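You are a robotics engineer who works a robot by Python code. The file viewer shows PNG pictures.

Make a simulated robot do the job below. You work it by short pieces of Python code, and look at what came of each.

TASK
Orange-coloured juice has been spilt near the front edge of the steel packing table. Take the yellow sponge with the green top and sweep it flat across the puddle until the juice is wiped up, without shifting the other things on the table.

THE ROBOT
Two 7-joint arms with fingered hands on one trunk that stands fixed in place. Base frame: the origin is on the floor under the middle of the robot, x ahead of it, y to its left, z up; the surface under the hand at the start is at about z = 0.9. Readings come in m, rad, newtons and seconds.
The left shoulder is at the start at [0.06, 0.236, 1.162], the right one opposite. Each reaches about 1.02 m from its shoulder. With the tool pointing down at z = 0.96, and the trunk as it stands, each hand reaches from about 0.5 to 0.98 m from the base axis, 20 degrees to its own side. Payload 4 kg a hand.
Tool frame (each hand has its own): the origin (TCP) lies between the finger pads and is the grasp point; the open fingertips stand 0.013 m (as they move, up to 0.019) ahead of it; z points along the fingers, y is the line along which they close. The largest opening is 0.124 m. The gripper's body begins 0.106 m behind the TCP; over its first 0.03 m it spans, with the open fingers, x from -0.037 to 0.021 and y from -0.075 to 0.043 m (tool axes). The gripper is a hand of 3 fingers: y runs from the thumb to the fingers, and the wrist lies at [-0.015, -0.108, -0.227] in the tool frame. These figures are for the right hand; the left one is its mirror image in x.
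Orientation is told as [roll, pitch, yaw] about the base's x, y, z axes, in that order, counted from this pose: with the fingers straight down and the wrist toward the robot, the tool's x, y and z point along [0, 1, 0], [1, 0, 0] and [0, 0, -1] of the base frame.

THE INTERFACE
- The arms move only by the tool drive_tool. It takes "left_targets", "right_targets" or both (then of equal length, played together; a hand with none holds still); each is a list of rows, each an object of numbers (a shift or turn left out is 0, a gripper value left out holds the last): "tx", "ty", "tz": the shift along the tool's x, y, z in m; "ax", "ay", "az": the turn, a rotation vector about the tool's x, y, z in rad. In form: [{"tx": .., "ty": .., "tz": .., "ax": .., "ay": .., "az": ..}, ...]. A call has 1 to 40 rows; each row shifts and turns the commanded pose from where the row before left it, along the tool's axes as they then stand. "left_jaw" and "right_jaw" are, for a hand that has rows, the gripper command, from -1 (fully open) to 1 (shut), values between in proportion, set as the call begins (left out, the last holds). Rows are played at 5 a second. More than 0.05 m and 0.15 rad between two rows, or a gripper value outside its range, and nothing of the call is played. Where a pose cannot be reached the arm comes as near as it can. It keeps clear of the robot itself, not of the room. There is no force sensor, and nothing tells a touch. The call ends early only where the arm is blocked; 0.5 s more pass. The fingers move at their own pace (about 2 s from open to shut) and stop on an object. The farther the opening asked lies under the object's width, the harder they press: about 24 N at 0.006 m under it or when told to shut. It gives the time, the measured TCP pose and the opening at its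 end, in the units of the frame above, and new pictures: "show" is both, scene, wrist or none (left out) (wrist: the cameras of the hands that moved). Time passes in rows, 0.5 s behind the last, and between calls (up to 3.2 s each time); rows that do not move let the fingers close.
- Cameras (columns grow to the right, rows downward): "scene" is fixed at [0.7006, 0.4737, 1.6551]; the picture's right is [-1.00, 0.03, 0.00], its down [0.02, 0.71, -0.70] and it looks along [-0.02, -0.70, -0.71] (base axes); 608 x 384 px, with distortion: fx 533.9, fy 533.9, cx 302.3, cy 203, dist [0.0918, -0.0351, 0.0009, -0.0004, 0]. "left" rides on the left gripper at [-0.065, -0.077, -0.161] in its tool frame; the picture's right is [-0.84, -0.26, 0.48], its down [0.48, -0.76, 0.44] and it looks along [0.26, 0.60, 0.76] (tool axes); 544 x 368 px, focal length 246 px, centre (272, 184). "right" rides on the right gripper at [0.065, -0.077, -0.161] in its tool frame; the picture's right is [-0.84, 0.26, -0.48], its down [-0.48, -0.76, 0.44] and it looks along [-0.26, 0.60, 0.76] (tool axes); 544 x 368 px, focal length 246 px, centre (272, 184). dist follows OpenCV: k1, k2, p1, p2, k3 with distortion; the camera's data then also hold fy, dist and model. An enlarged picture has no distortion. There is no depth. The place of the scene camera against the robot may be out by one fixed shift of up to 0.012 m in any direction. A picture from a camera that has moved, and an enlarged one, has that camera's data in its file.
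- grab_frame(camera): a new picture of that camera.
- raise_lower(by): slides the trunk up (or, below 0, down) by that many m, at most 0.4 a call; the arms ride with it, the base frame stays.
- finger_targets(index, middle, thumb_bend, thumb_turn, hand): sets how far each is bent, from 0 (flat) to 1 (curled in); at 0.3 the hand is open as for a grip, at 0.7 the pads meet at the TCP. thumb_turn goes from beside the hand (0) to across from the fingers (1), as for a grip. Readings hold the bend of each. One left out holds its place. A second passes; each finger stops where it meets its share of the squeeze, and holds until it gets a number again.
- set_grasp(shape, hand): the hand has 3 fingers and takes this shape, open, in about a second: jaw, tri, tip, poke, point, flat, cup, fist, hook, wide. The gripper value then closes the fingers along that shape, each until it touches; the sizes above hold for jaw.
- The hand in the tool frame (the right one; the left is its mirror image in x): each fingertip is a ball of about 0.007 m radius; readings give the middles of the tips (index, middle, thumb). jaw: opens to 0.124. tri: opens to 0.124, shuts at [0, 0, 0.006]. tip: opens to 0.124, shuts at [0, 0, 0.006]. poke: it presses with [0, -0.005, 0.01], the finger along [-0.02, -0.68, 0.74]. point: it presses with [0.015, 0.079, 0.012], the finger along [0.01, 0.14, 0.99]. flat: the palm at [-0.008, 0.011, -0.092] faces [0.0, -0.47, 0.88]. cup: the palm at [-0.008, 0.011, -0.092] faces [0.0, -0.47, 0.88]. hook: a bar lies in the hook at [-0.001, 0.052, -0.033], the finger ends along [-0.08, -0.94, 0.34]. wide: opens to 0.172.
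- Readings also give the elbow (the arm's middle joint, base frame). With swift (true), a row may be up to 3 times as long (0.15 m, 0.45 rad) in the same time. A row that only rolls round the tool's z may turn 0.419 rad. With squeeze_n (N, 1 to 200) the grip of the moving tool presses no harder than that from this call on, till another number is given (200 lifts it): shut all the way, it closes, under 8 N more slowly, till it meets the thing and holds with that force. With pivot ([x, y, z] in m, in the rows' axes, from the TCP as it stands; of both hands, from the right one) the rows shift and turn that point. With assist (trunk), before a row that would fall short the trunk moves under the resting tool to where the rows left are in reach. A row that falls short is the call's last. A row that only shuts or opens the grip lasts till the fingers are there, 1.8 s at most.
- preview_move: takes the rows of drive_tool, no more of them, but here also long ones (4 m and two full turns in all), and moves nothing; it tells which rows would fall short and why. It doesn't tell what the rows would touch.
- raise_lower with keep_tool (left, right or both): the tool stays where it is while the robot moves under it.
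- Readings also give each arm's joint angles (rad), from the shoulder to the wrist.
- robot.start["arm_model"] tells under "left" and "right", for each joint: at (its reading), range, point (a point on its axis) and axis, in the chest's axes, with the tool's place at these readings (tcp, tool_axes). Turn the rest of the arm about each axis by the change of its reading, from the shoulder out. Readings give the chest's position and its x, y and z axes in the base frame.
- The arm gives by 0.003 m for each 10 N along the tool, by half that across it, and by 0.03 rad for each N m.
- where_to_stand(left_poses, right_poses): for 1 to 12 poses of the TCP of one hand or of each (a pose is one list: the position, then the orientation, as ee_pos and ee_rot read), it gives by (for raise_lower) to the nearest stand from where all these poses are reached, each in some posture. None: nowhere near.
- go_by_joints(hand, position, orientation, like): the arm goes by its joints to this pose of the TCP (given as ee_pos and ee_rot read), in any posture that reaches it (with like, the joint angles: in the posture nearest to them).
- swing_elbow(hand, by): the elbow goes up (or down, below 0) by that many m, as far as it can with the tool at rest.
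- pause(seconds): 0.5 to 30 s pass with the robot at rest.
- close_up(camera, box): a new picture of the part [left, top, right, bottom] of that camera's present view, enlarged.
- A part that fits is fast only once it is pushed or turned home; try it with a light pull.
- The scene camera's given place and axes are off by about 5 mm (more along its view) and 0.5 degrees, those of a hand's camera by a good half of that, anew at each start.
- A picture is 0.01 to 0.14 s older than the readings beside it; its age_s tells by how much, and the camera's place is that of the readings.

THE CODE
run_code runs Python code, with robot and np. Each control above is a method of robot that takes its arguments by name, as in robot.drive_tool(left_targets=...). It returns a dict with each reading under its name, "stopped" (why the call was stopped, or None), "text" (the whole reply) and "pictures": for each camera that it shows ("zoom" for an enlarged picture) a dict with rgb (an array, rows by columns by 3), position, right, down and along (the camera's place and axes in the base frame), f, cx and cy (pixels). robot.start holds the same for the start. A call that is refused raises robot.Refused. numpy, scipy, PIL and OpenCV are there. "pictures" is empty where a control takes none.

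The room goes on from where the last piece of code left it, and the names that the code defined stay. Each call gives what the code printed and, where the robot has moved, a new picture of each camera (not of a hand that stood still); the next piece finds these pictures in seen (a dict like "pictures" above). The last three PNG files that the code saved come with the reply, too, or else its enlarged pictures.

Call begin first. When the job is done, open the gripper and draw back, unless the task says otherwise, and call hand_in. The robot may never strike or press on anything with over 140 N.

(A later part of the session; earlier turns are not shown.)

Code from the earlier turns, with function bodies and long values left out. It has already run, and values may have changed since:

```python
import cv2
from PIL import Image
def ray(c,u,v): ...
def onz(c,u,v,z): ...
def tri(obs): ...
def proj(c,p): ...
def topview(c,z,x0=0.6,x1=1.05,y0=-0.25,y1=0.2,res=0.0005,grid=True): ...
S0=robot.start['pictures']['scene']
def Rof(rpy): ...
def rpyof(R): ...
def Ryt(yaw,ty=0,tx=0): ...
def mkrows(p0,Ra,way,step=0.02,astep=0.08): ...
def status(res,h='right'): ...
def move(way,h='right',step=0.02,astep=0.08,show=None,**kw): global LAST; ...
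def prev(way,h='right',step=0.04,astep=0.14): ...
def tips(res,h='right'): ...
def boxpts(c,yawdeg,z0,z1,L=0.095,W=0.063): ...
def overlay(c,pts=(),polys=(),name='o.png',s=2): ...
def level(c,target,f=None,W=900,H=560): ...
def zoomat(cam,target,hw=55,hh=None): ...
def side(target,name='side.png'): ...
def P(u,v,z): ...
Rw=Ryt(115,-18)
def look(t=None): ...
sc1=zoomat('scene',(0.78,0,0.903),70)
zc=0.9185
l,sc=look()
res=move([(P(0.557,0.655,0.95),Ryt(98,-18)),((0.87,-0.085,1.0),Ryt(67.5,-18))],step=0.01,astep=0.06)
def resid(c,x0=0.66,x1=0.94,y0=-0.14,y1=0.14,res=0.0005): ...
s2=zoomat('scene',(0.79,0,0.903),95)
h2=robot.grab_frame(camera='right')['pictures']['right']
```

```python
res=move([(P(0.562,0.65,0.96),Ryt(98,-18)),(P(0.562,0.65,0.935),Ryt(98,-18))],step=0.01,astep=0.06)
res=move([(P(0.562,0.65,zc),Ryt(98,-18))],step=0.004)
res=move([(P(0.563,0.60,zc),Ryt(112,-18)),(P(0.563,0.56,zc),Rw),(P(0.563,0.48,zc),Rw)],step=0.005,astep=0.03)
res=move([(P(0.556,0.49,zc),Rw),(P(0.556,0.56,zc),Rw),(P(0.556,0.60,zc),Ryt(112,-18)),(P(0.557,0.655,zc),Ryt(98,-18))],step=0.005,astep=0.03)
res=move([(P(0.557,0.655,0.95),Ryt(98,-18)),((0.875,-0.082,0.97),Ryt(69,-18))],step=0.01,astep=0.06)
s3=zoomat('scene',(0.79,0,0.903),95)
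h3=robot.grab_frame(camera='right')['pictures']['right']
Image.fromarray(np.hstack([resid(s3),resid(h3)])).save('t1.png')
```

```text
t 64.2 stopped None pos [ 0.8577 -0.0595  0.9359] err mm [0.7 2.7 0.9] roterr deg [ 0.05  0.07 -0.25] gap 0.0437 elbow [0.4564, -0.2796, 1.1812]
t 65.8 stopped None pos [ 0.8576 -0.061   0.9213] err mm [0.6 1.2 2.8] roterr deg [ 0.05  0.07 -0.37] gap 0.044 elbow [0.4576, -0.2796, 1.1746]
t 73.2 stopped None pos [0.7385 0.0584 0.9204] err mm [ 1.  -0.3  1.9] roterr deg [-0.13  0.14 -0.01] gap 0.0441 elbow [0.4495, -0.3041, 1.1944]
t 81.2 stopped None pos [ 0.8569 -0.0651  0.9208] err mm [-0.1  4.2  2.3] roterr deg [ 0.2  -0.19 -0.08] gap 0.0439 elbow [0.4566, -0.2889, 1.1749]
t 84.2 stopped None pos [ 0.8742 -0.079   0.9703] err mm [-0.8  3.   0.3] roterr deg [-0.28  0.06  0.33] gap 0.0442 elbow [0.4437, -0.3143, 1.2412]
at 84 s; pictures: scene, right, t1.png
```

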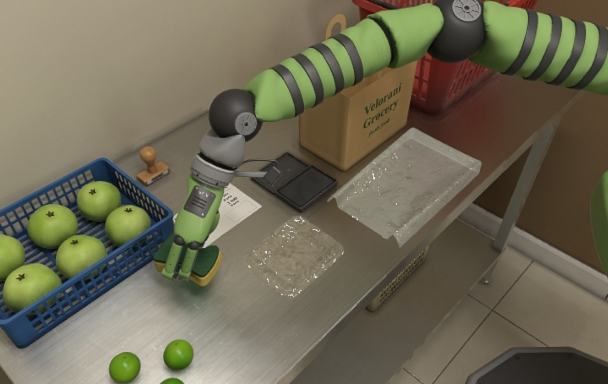

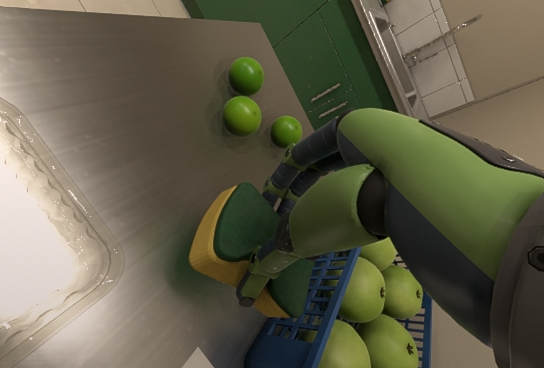

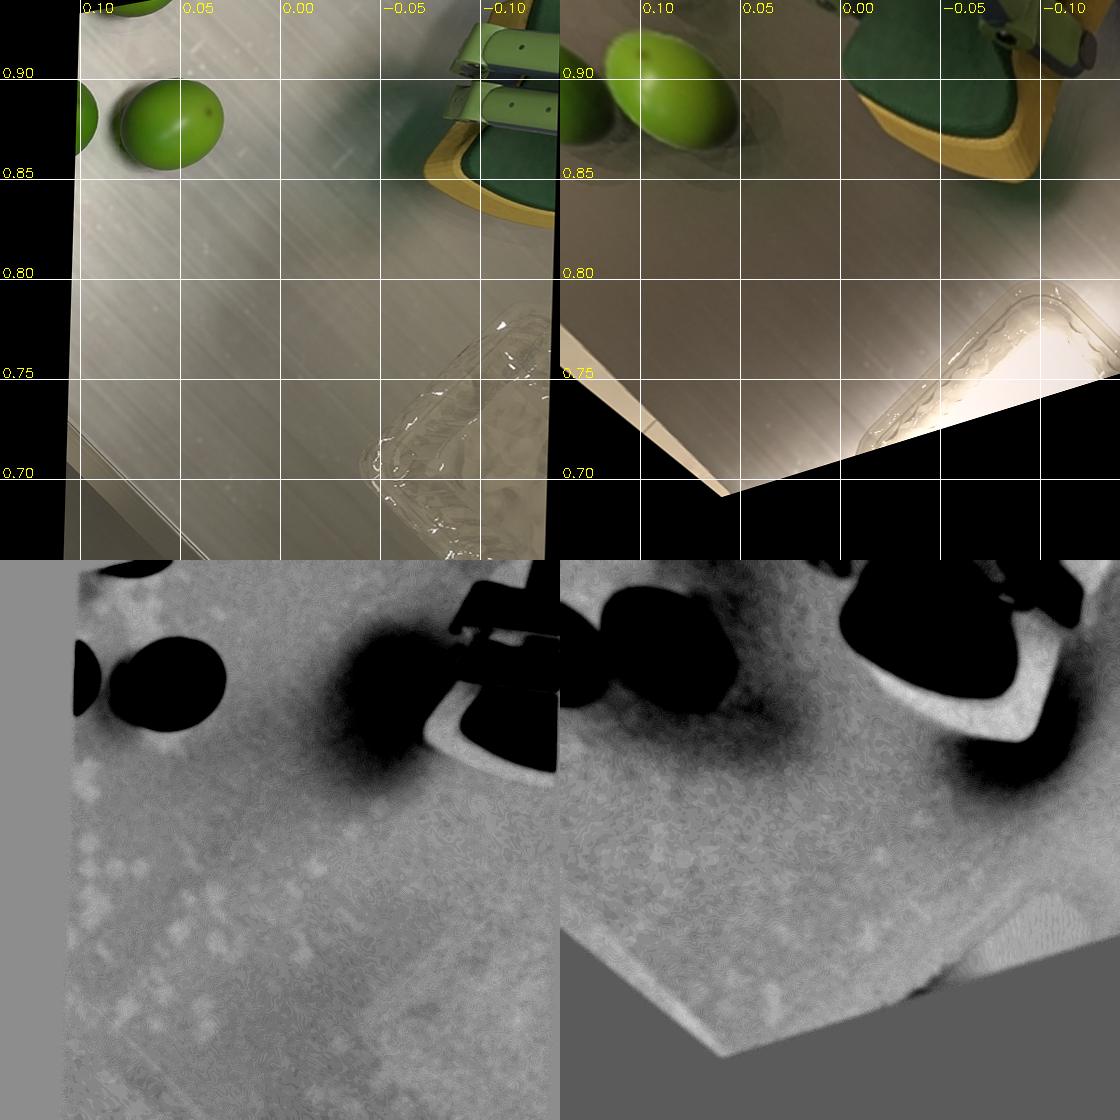

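```python
Rp=Ryt(69,-18)
res=move([((0.880,-0.084,0.94),Rp),((0.880,-0.084,0.9215),Rp)],step=0.005)
res=robot.drive_tool(right_targets=[{}]*10,right_jaw=-0.55)
status(res);print(tips(res))
l,sc=look()
```

```text
t 87.0 stopped None pos [ 0.8801 -0.0815  0.9225] err mm [0.1 2.5 1. ] roterr deg [-0.14 -0.06  0.21] gap 0.0439 elbow [0.4493, -0.3117, 1.212]
t 89.7 stopped None pos [ 0.8804 -0.0819  0.9199] err mm [ 0.4  2.1 -1.6] roterr deg [-0.2  -0.04  0.33] gap 0.0956 elbow [0.4511, -0.3071, 1.2061]
[[ 0.8941 -0.028   0.9133]
 [ 0.9099 -0.0338  0.9182]
 [ 0.8614 -0.1348  0.916 ]]
at 90 s; pictures: scene, right, side.png, sc.png
```

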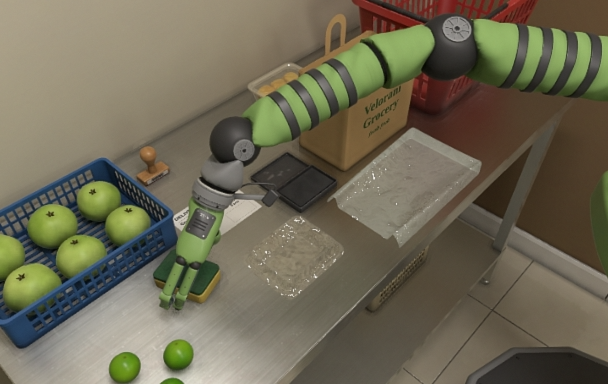

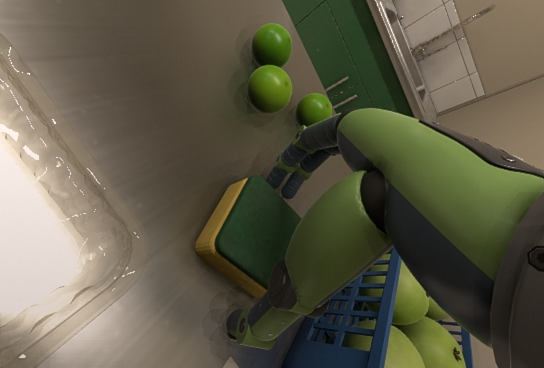

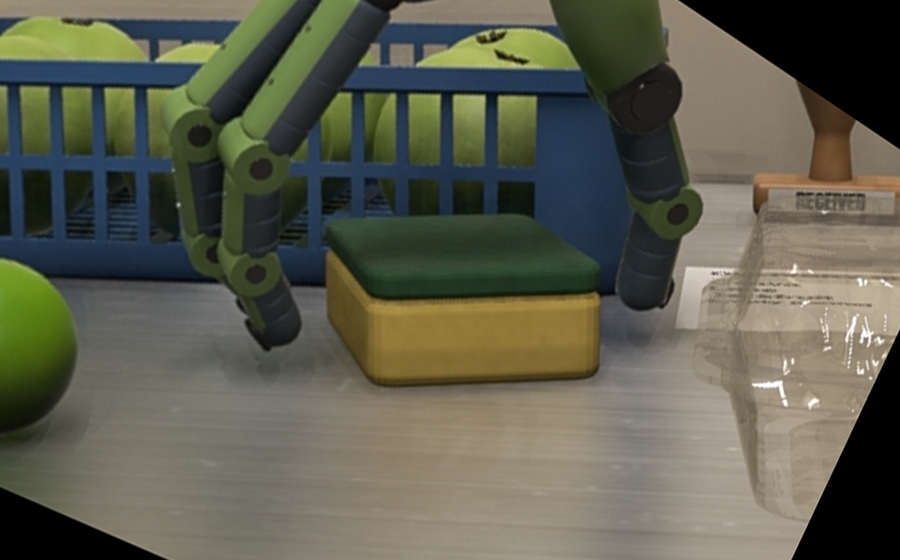

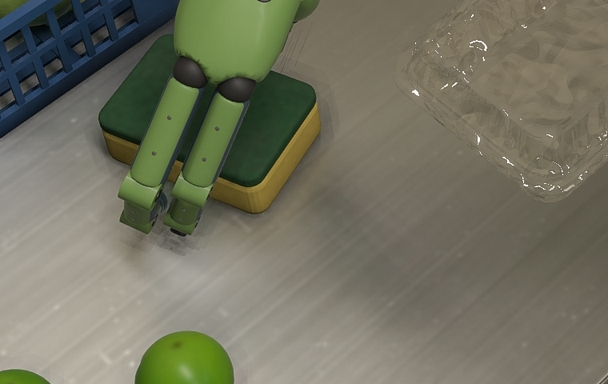

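```python
res=move([((0.874,-0.081,0.97),Rp),((0.855,-0.075,1.04),Rp)],step=0.012)
res=move([((0.62,-0.15,1.15),Ryt(20,-5)),((0.50,-0.25,1.17),Ryt(0,0))],step=0.025,astep=0.08,right_jaw=-1.0)
res=move([((0.5276,0.1964,1.149),Ryt(0,0))],h='left',step=0.03,astep=0.1)
robot.pause(seconds=2)
Sf=robot.grab_frame(camera='scene')['pictures']['scene']
d=np.abs(Sf['rgb'].astype(int)-S0['rgb'].astype(int)).max(-1)
Image.fromarray(np.vstack([np.hstack([S0['rgb'],Sf['rgb']]),np.hstack([np.dstack([np.clip(d*4,0,255).astype(np.uint8)]*3),robot.close_up(camera='scene',box=[100,200,360,384])['pictures']['zoom']['rgb']])])).save('cmp.png')
zl=robot.close_up(camera='left',box=[280,0,544,180])['pictures']['zoom'];Image.fromarray(zl['rgb']).save('zl.png')
zs=zoomat('scene',(0.79,0,0.903),95)
Image.fromarray(np.hstack([resid(zs),resid(zl)])).save('t1.png')
```

```text
t 92.8 stopped None pos [ 0.8542 -0.073   1.0403] err mm [-0.8  2.   0.3] roterr deg [-0.2  -0.04  0.33] gap 0.0956 elbow [0.4287, -0.3232, 1.2924]
t 97.1 stopped None pos [ 0.4998 -0.2489  1.1694] err mm [-0.2  1.1 -0.6] roterr deg [ 0.11 -0.17 -0.17] gap 0.1231 elbow [0.0608, -0.3661, 1.5408]
t 99.8 stopped None pos [0.5257 0.1964 1.1488] err mm [-1.9  0.  -0.2] roterr deg [ 0.   -0.34  0.11] gap 0.1235 elbow [0.2785, 0.5459, 1.2867]
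at 102 s; pictures: scene, right, left, cmp.png, zl.png, t1.png
```

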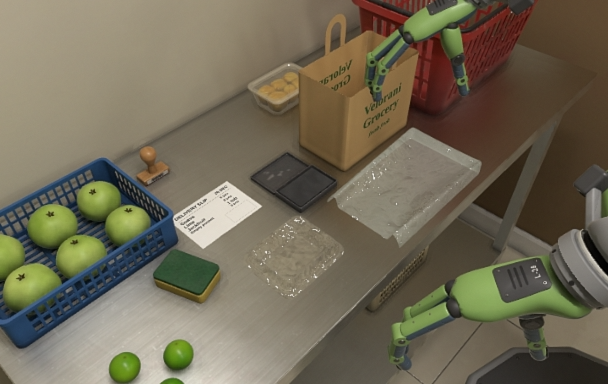

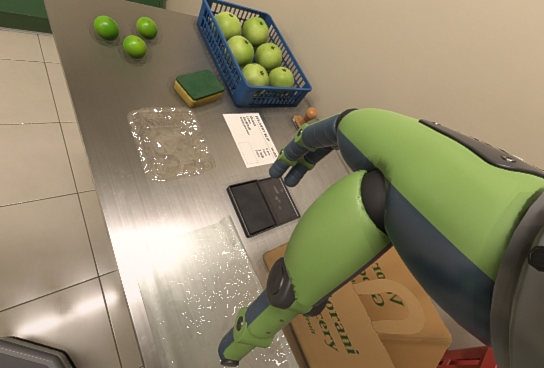

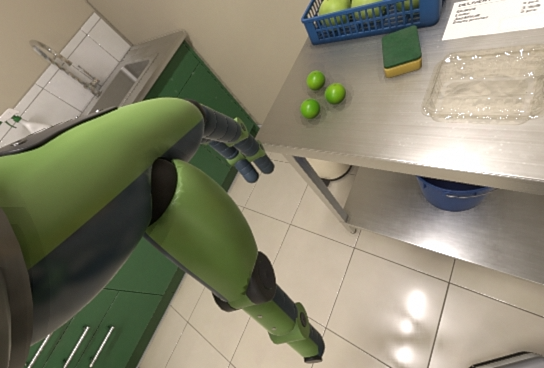

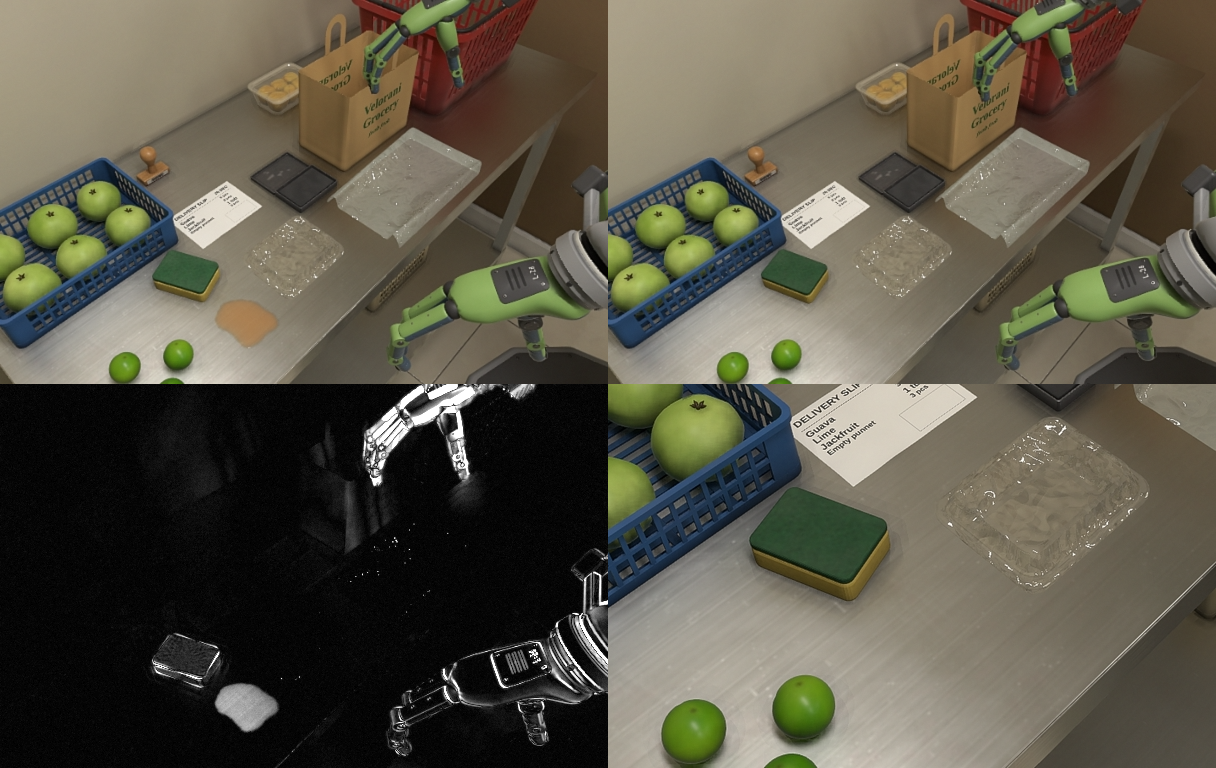

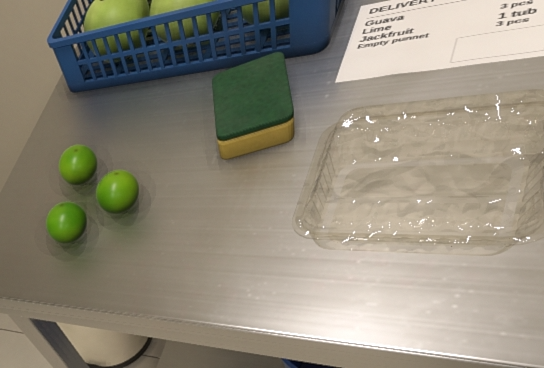

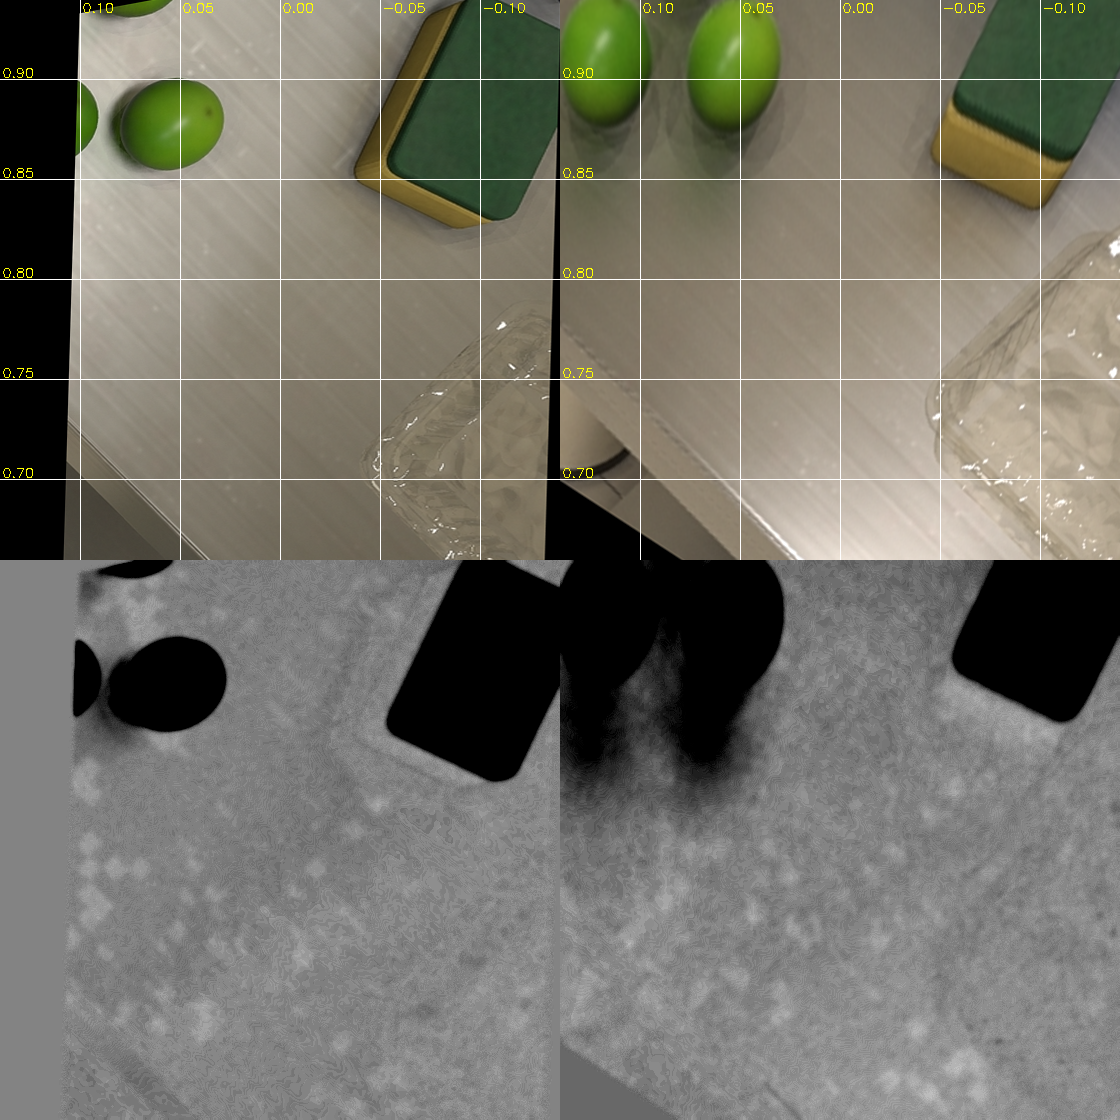

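Request:
hand_in()

```text
Handed in.
```

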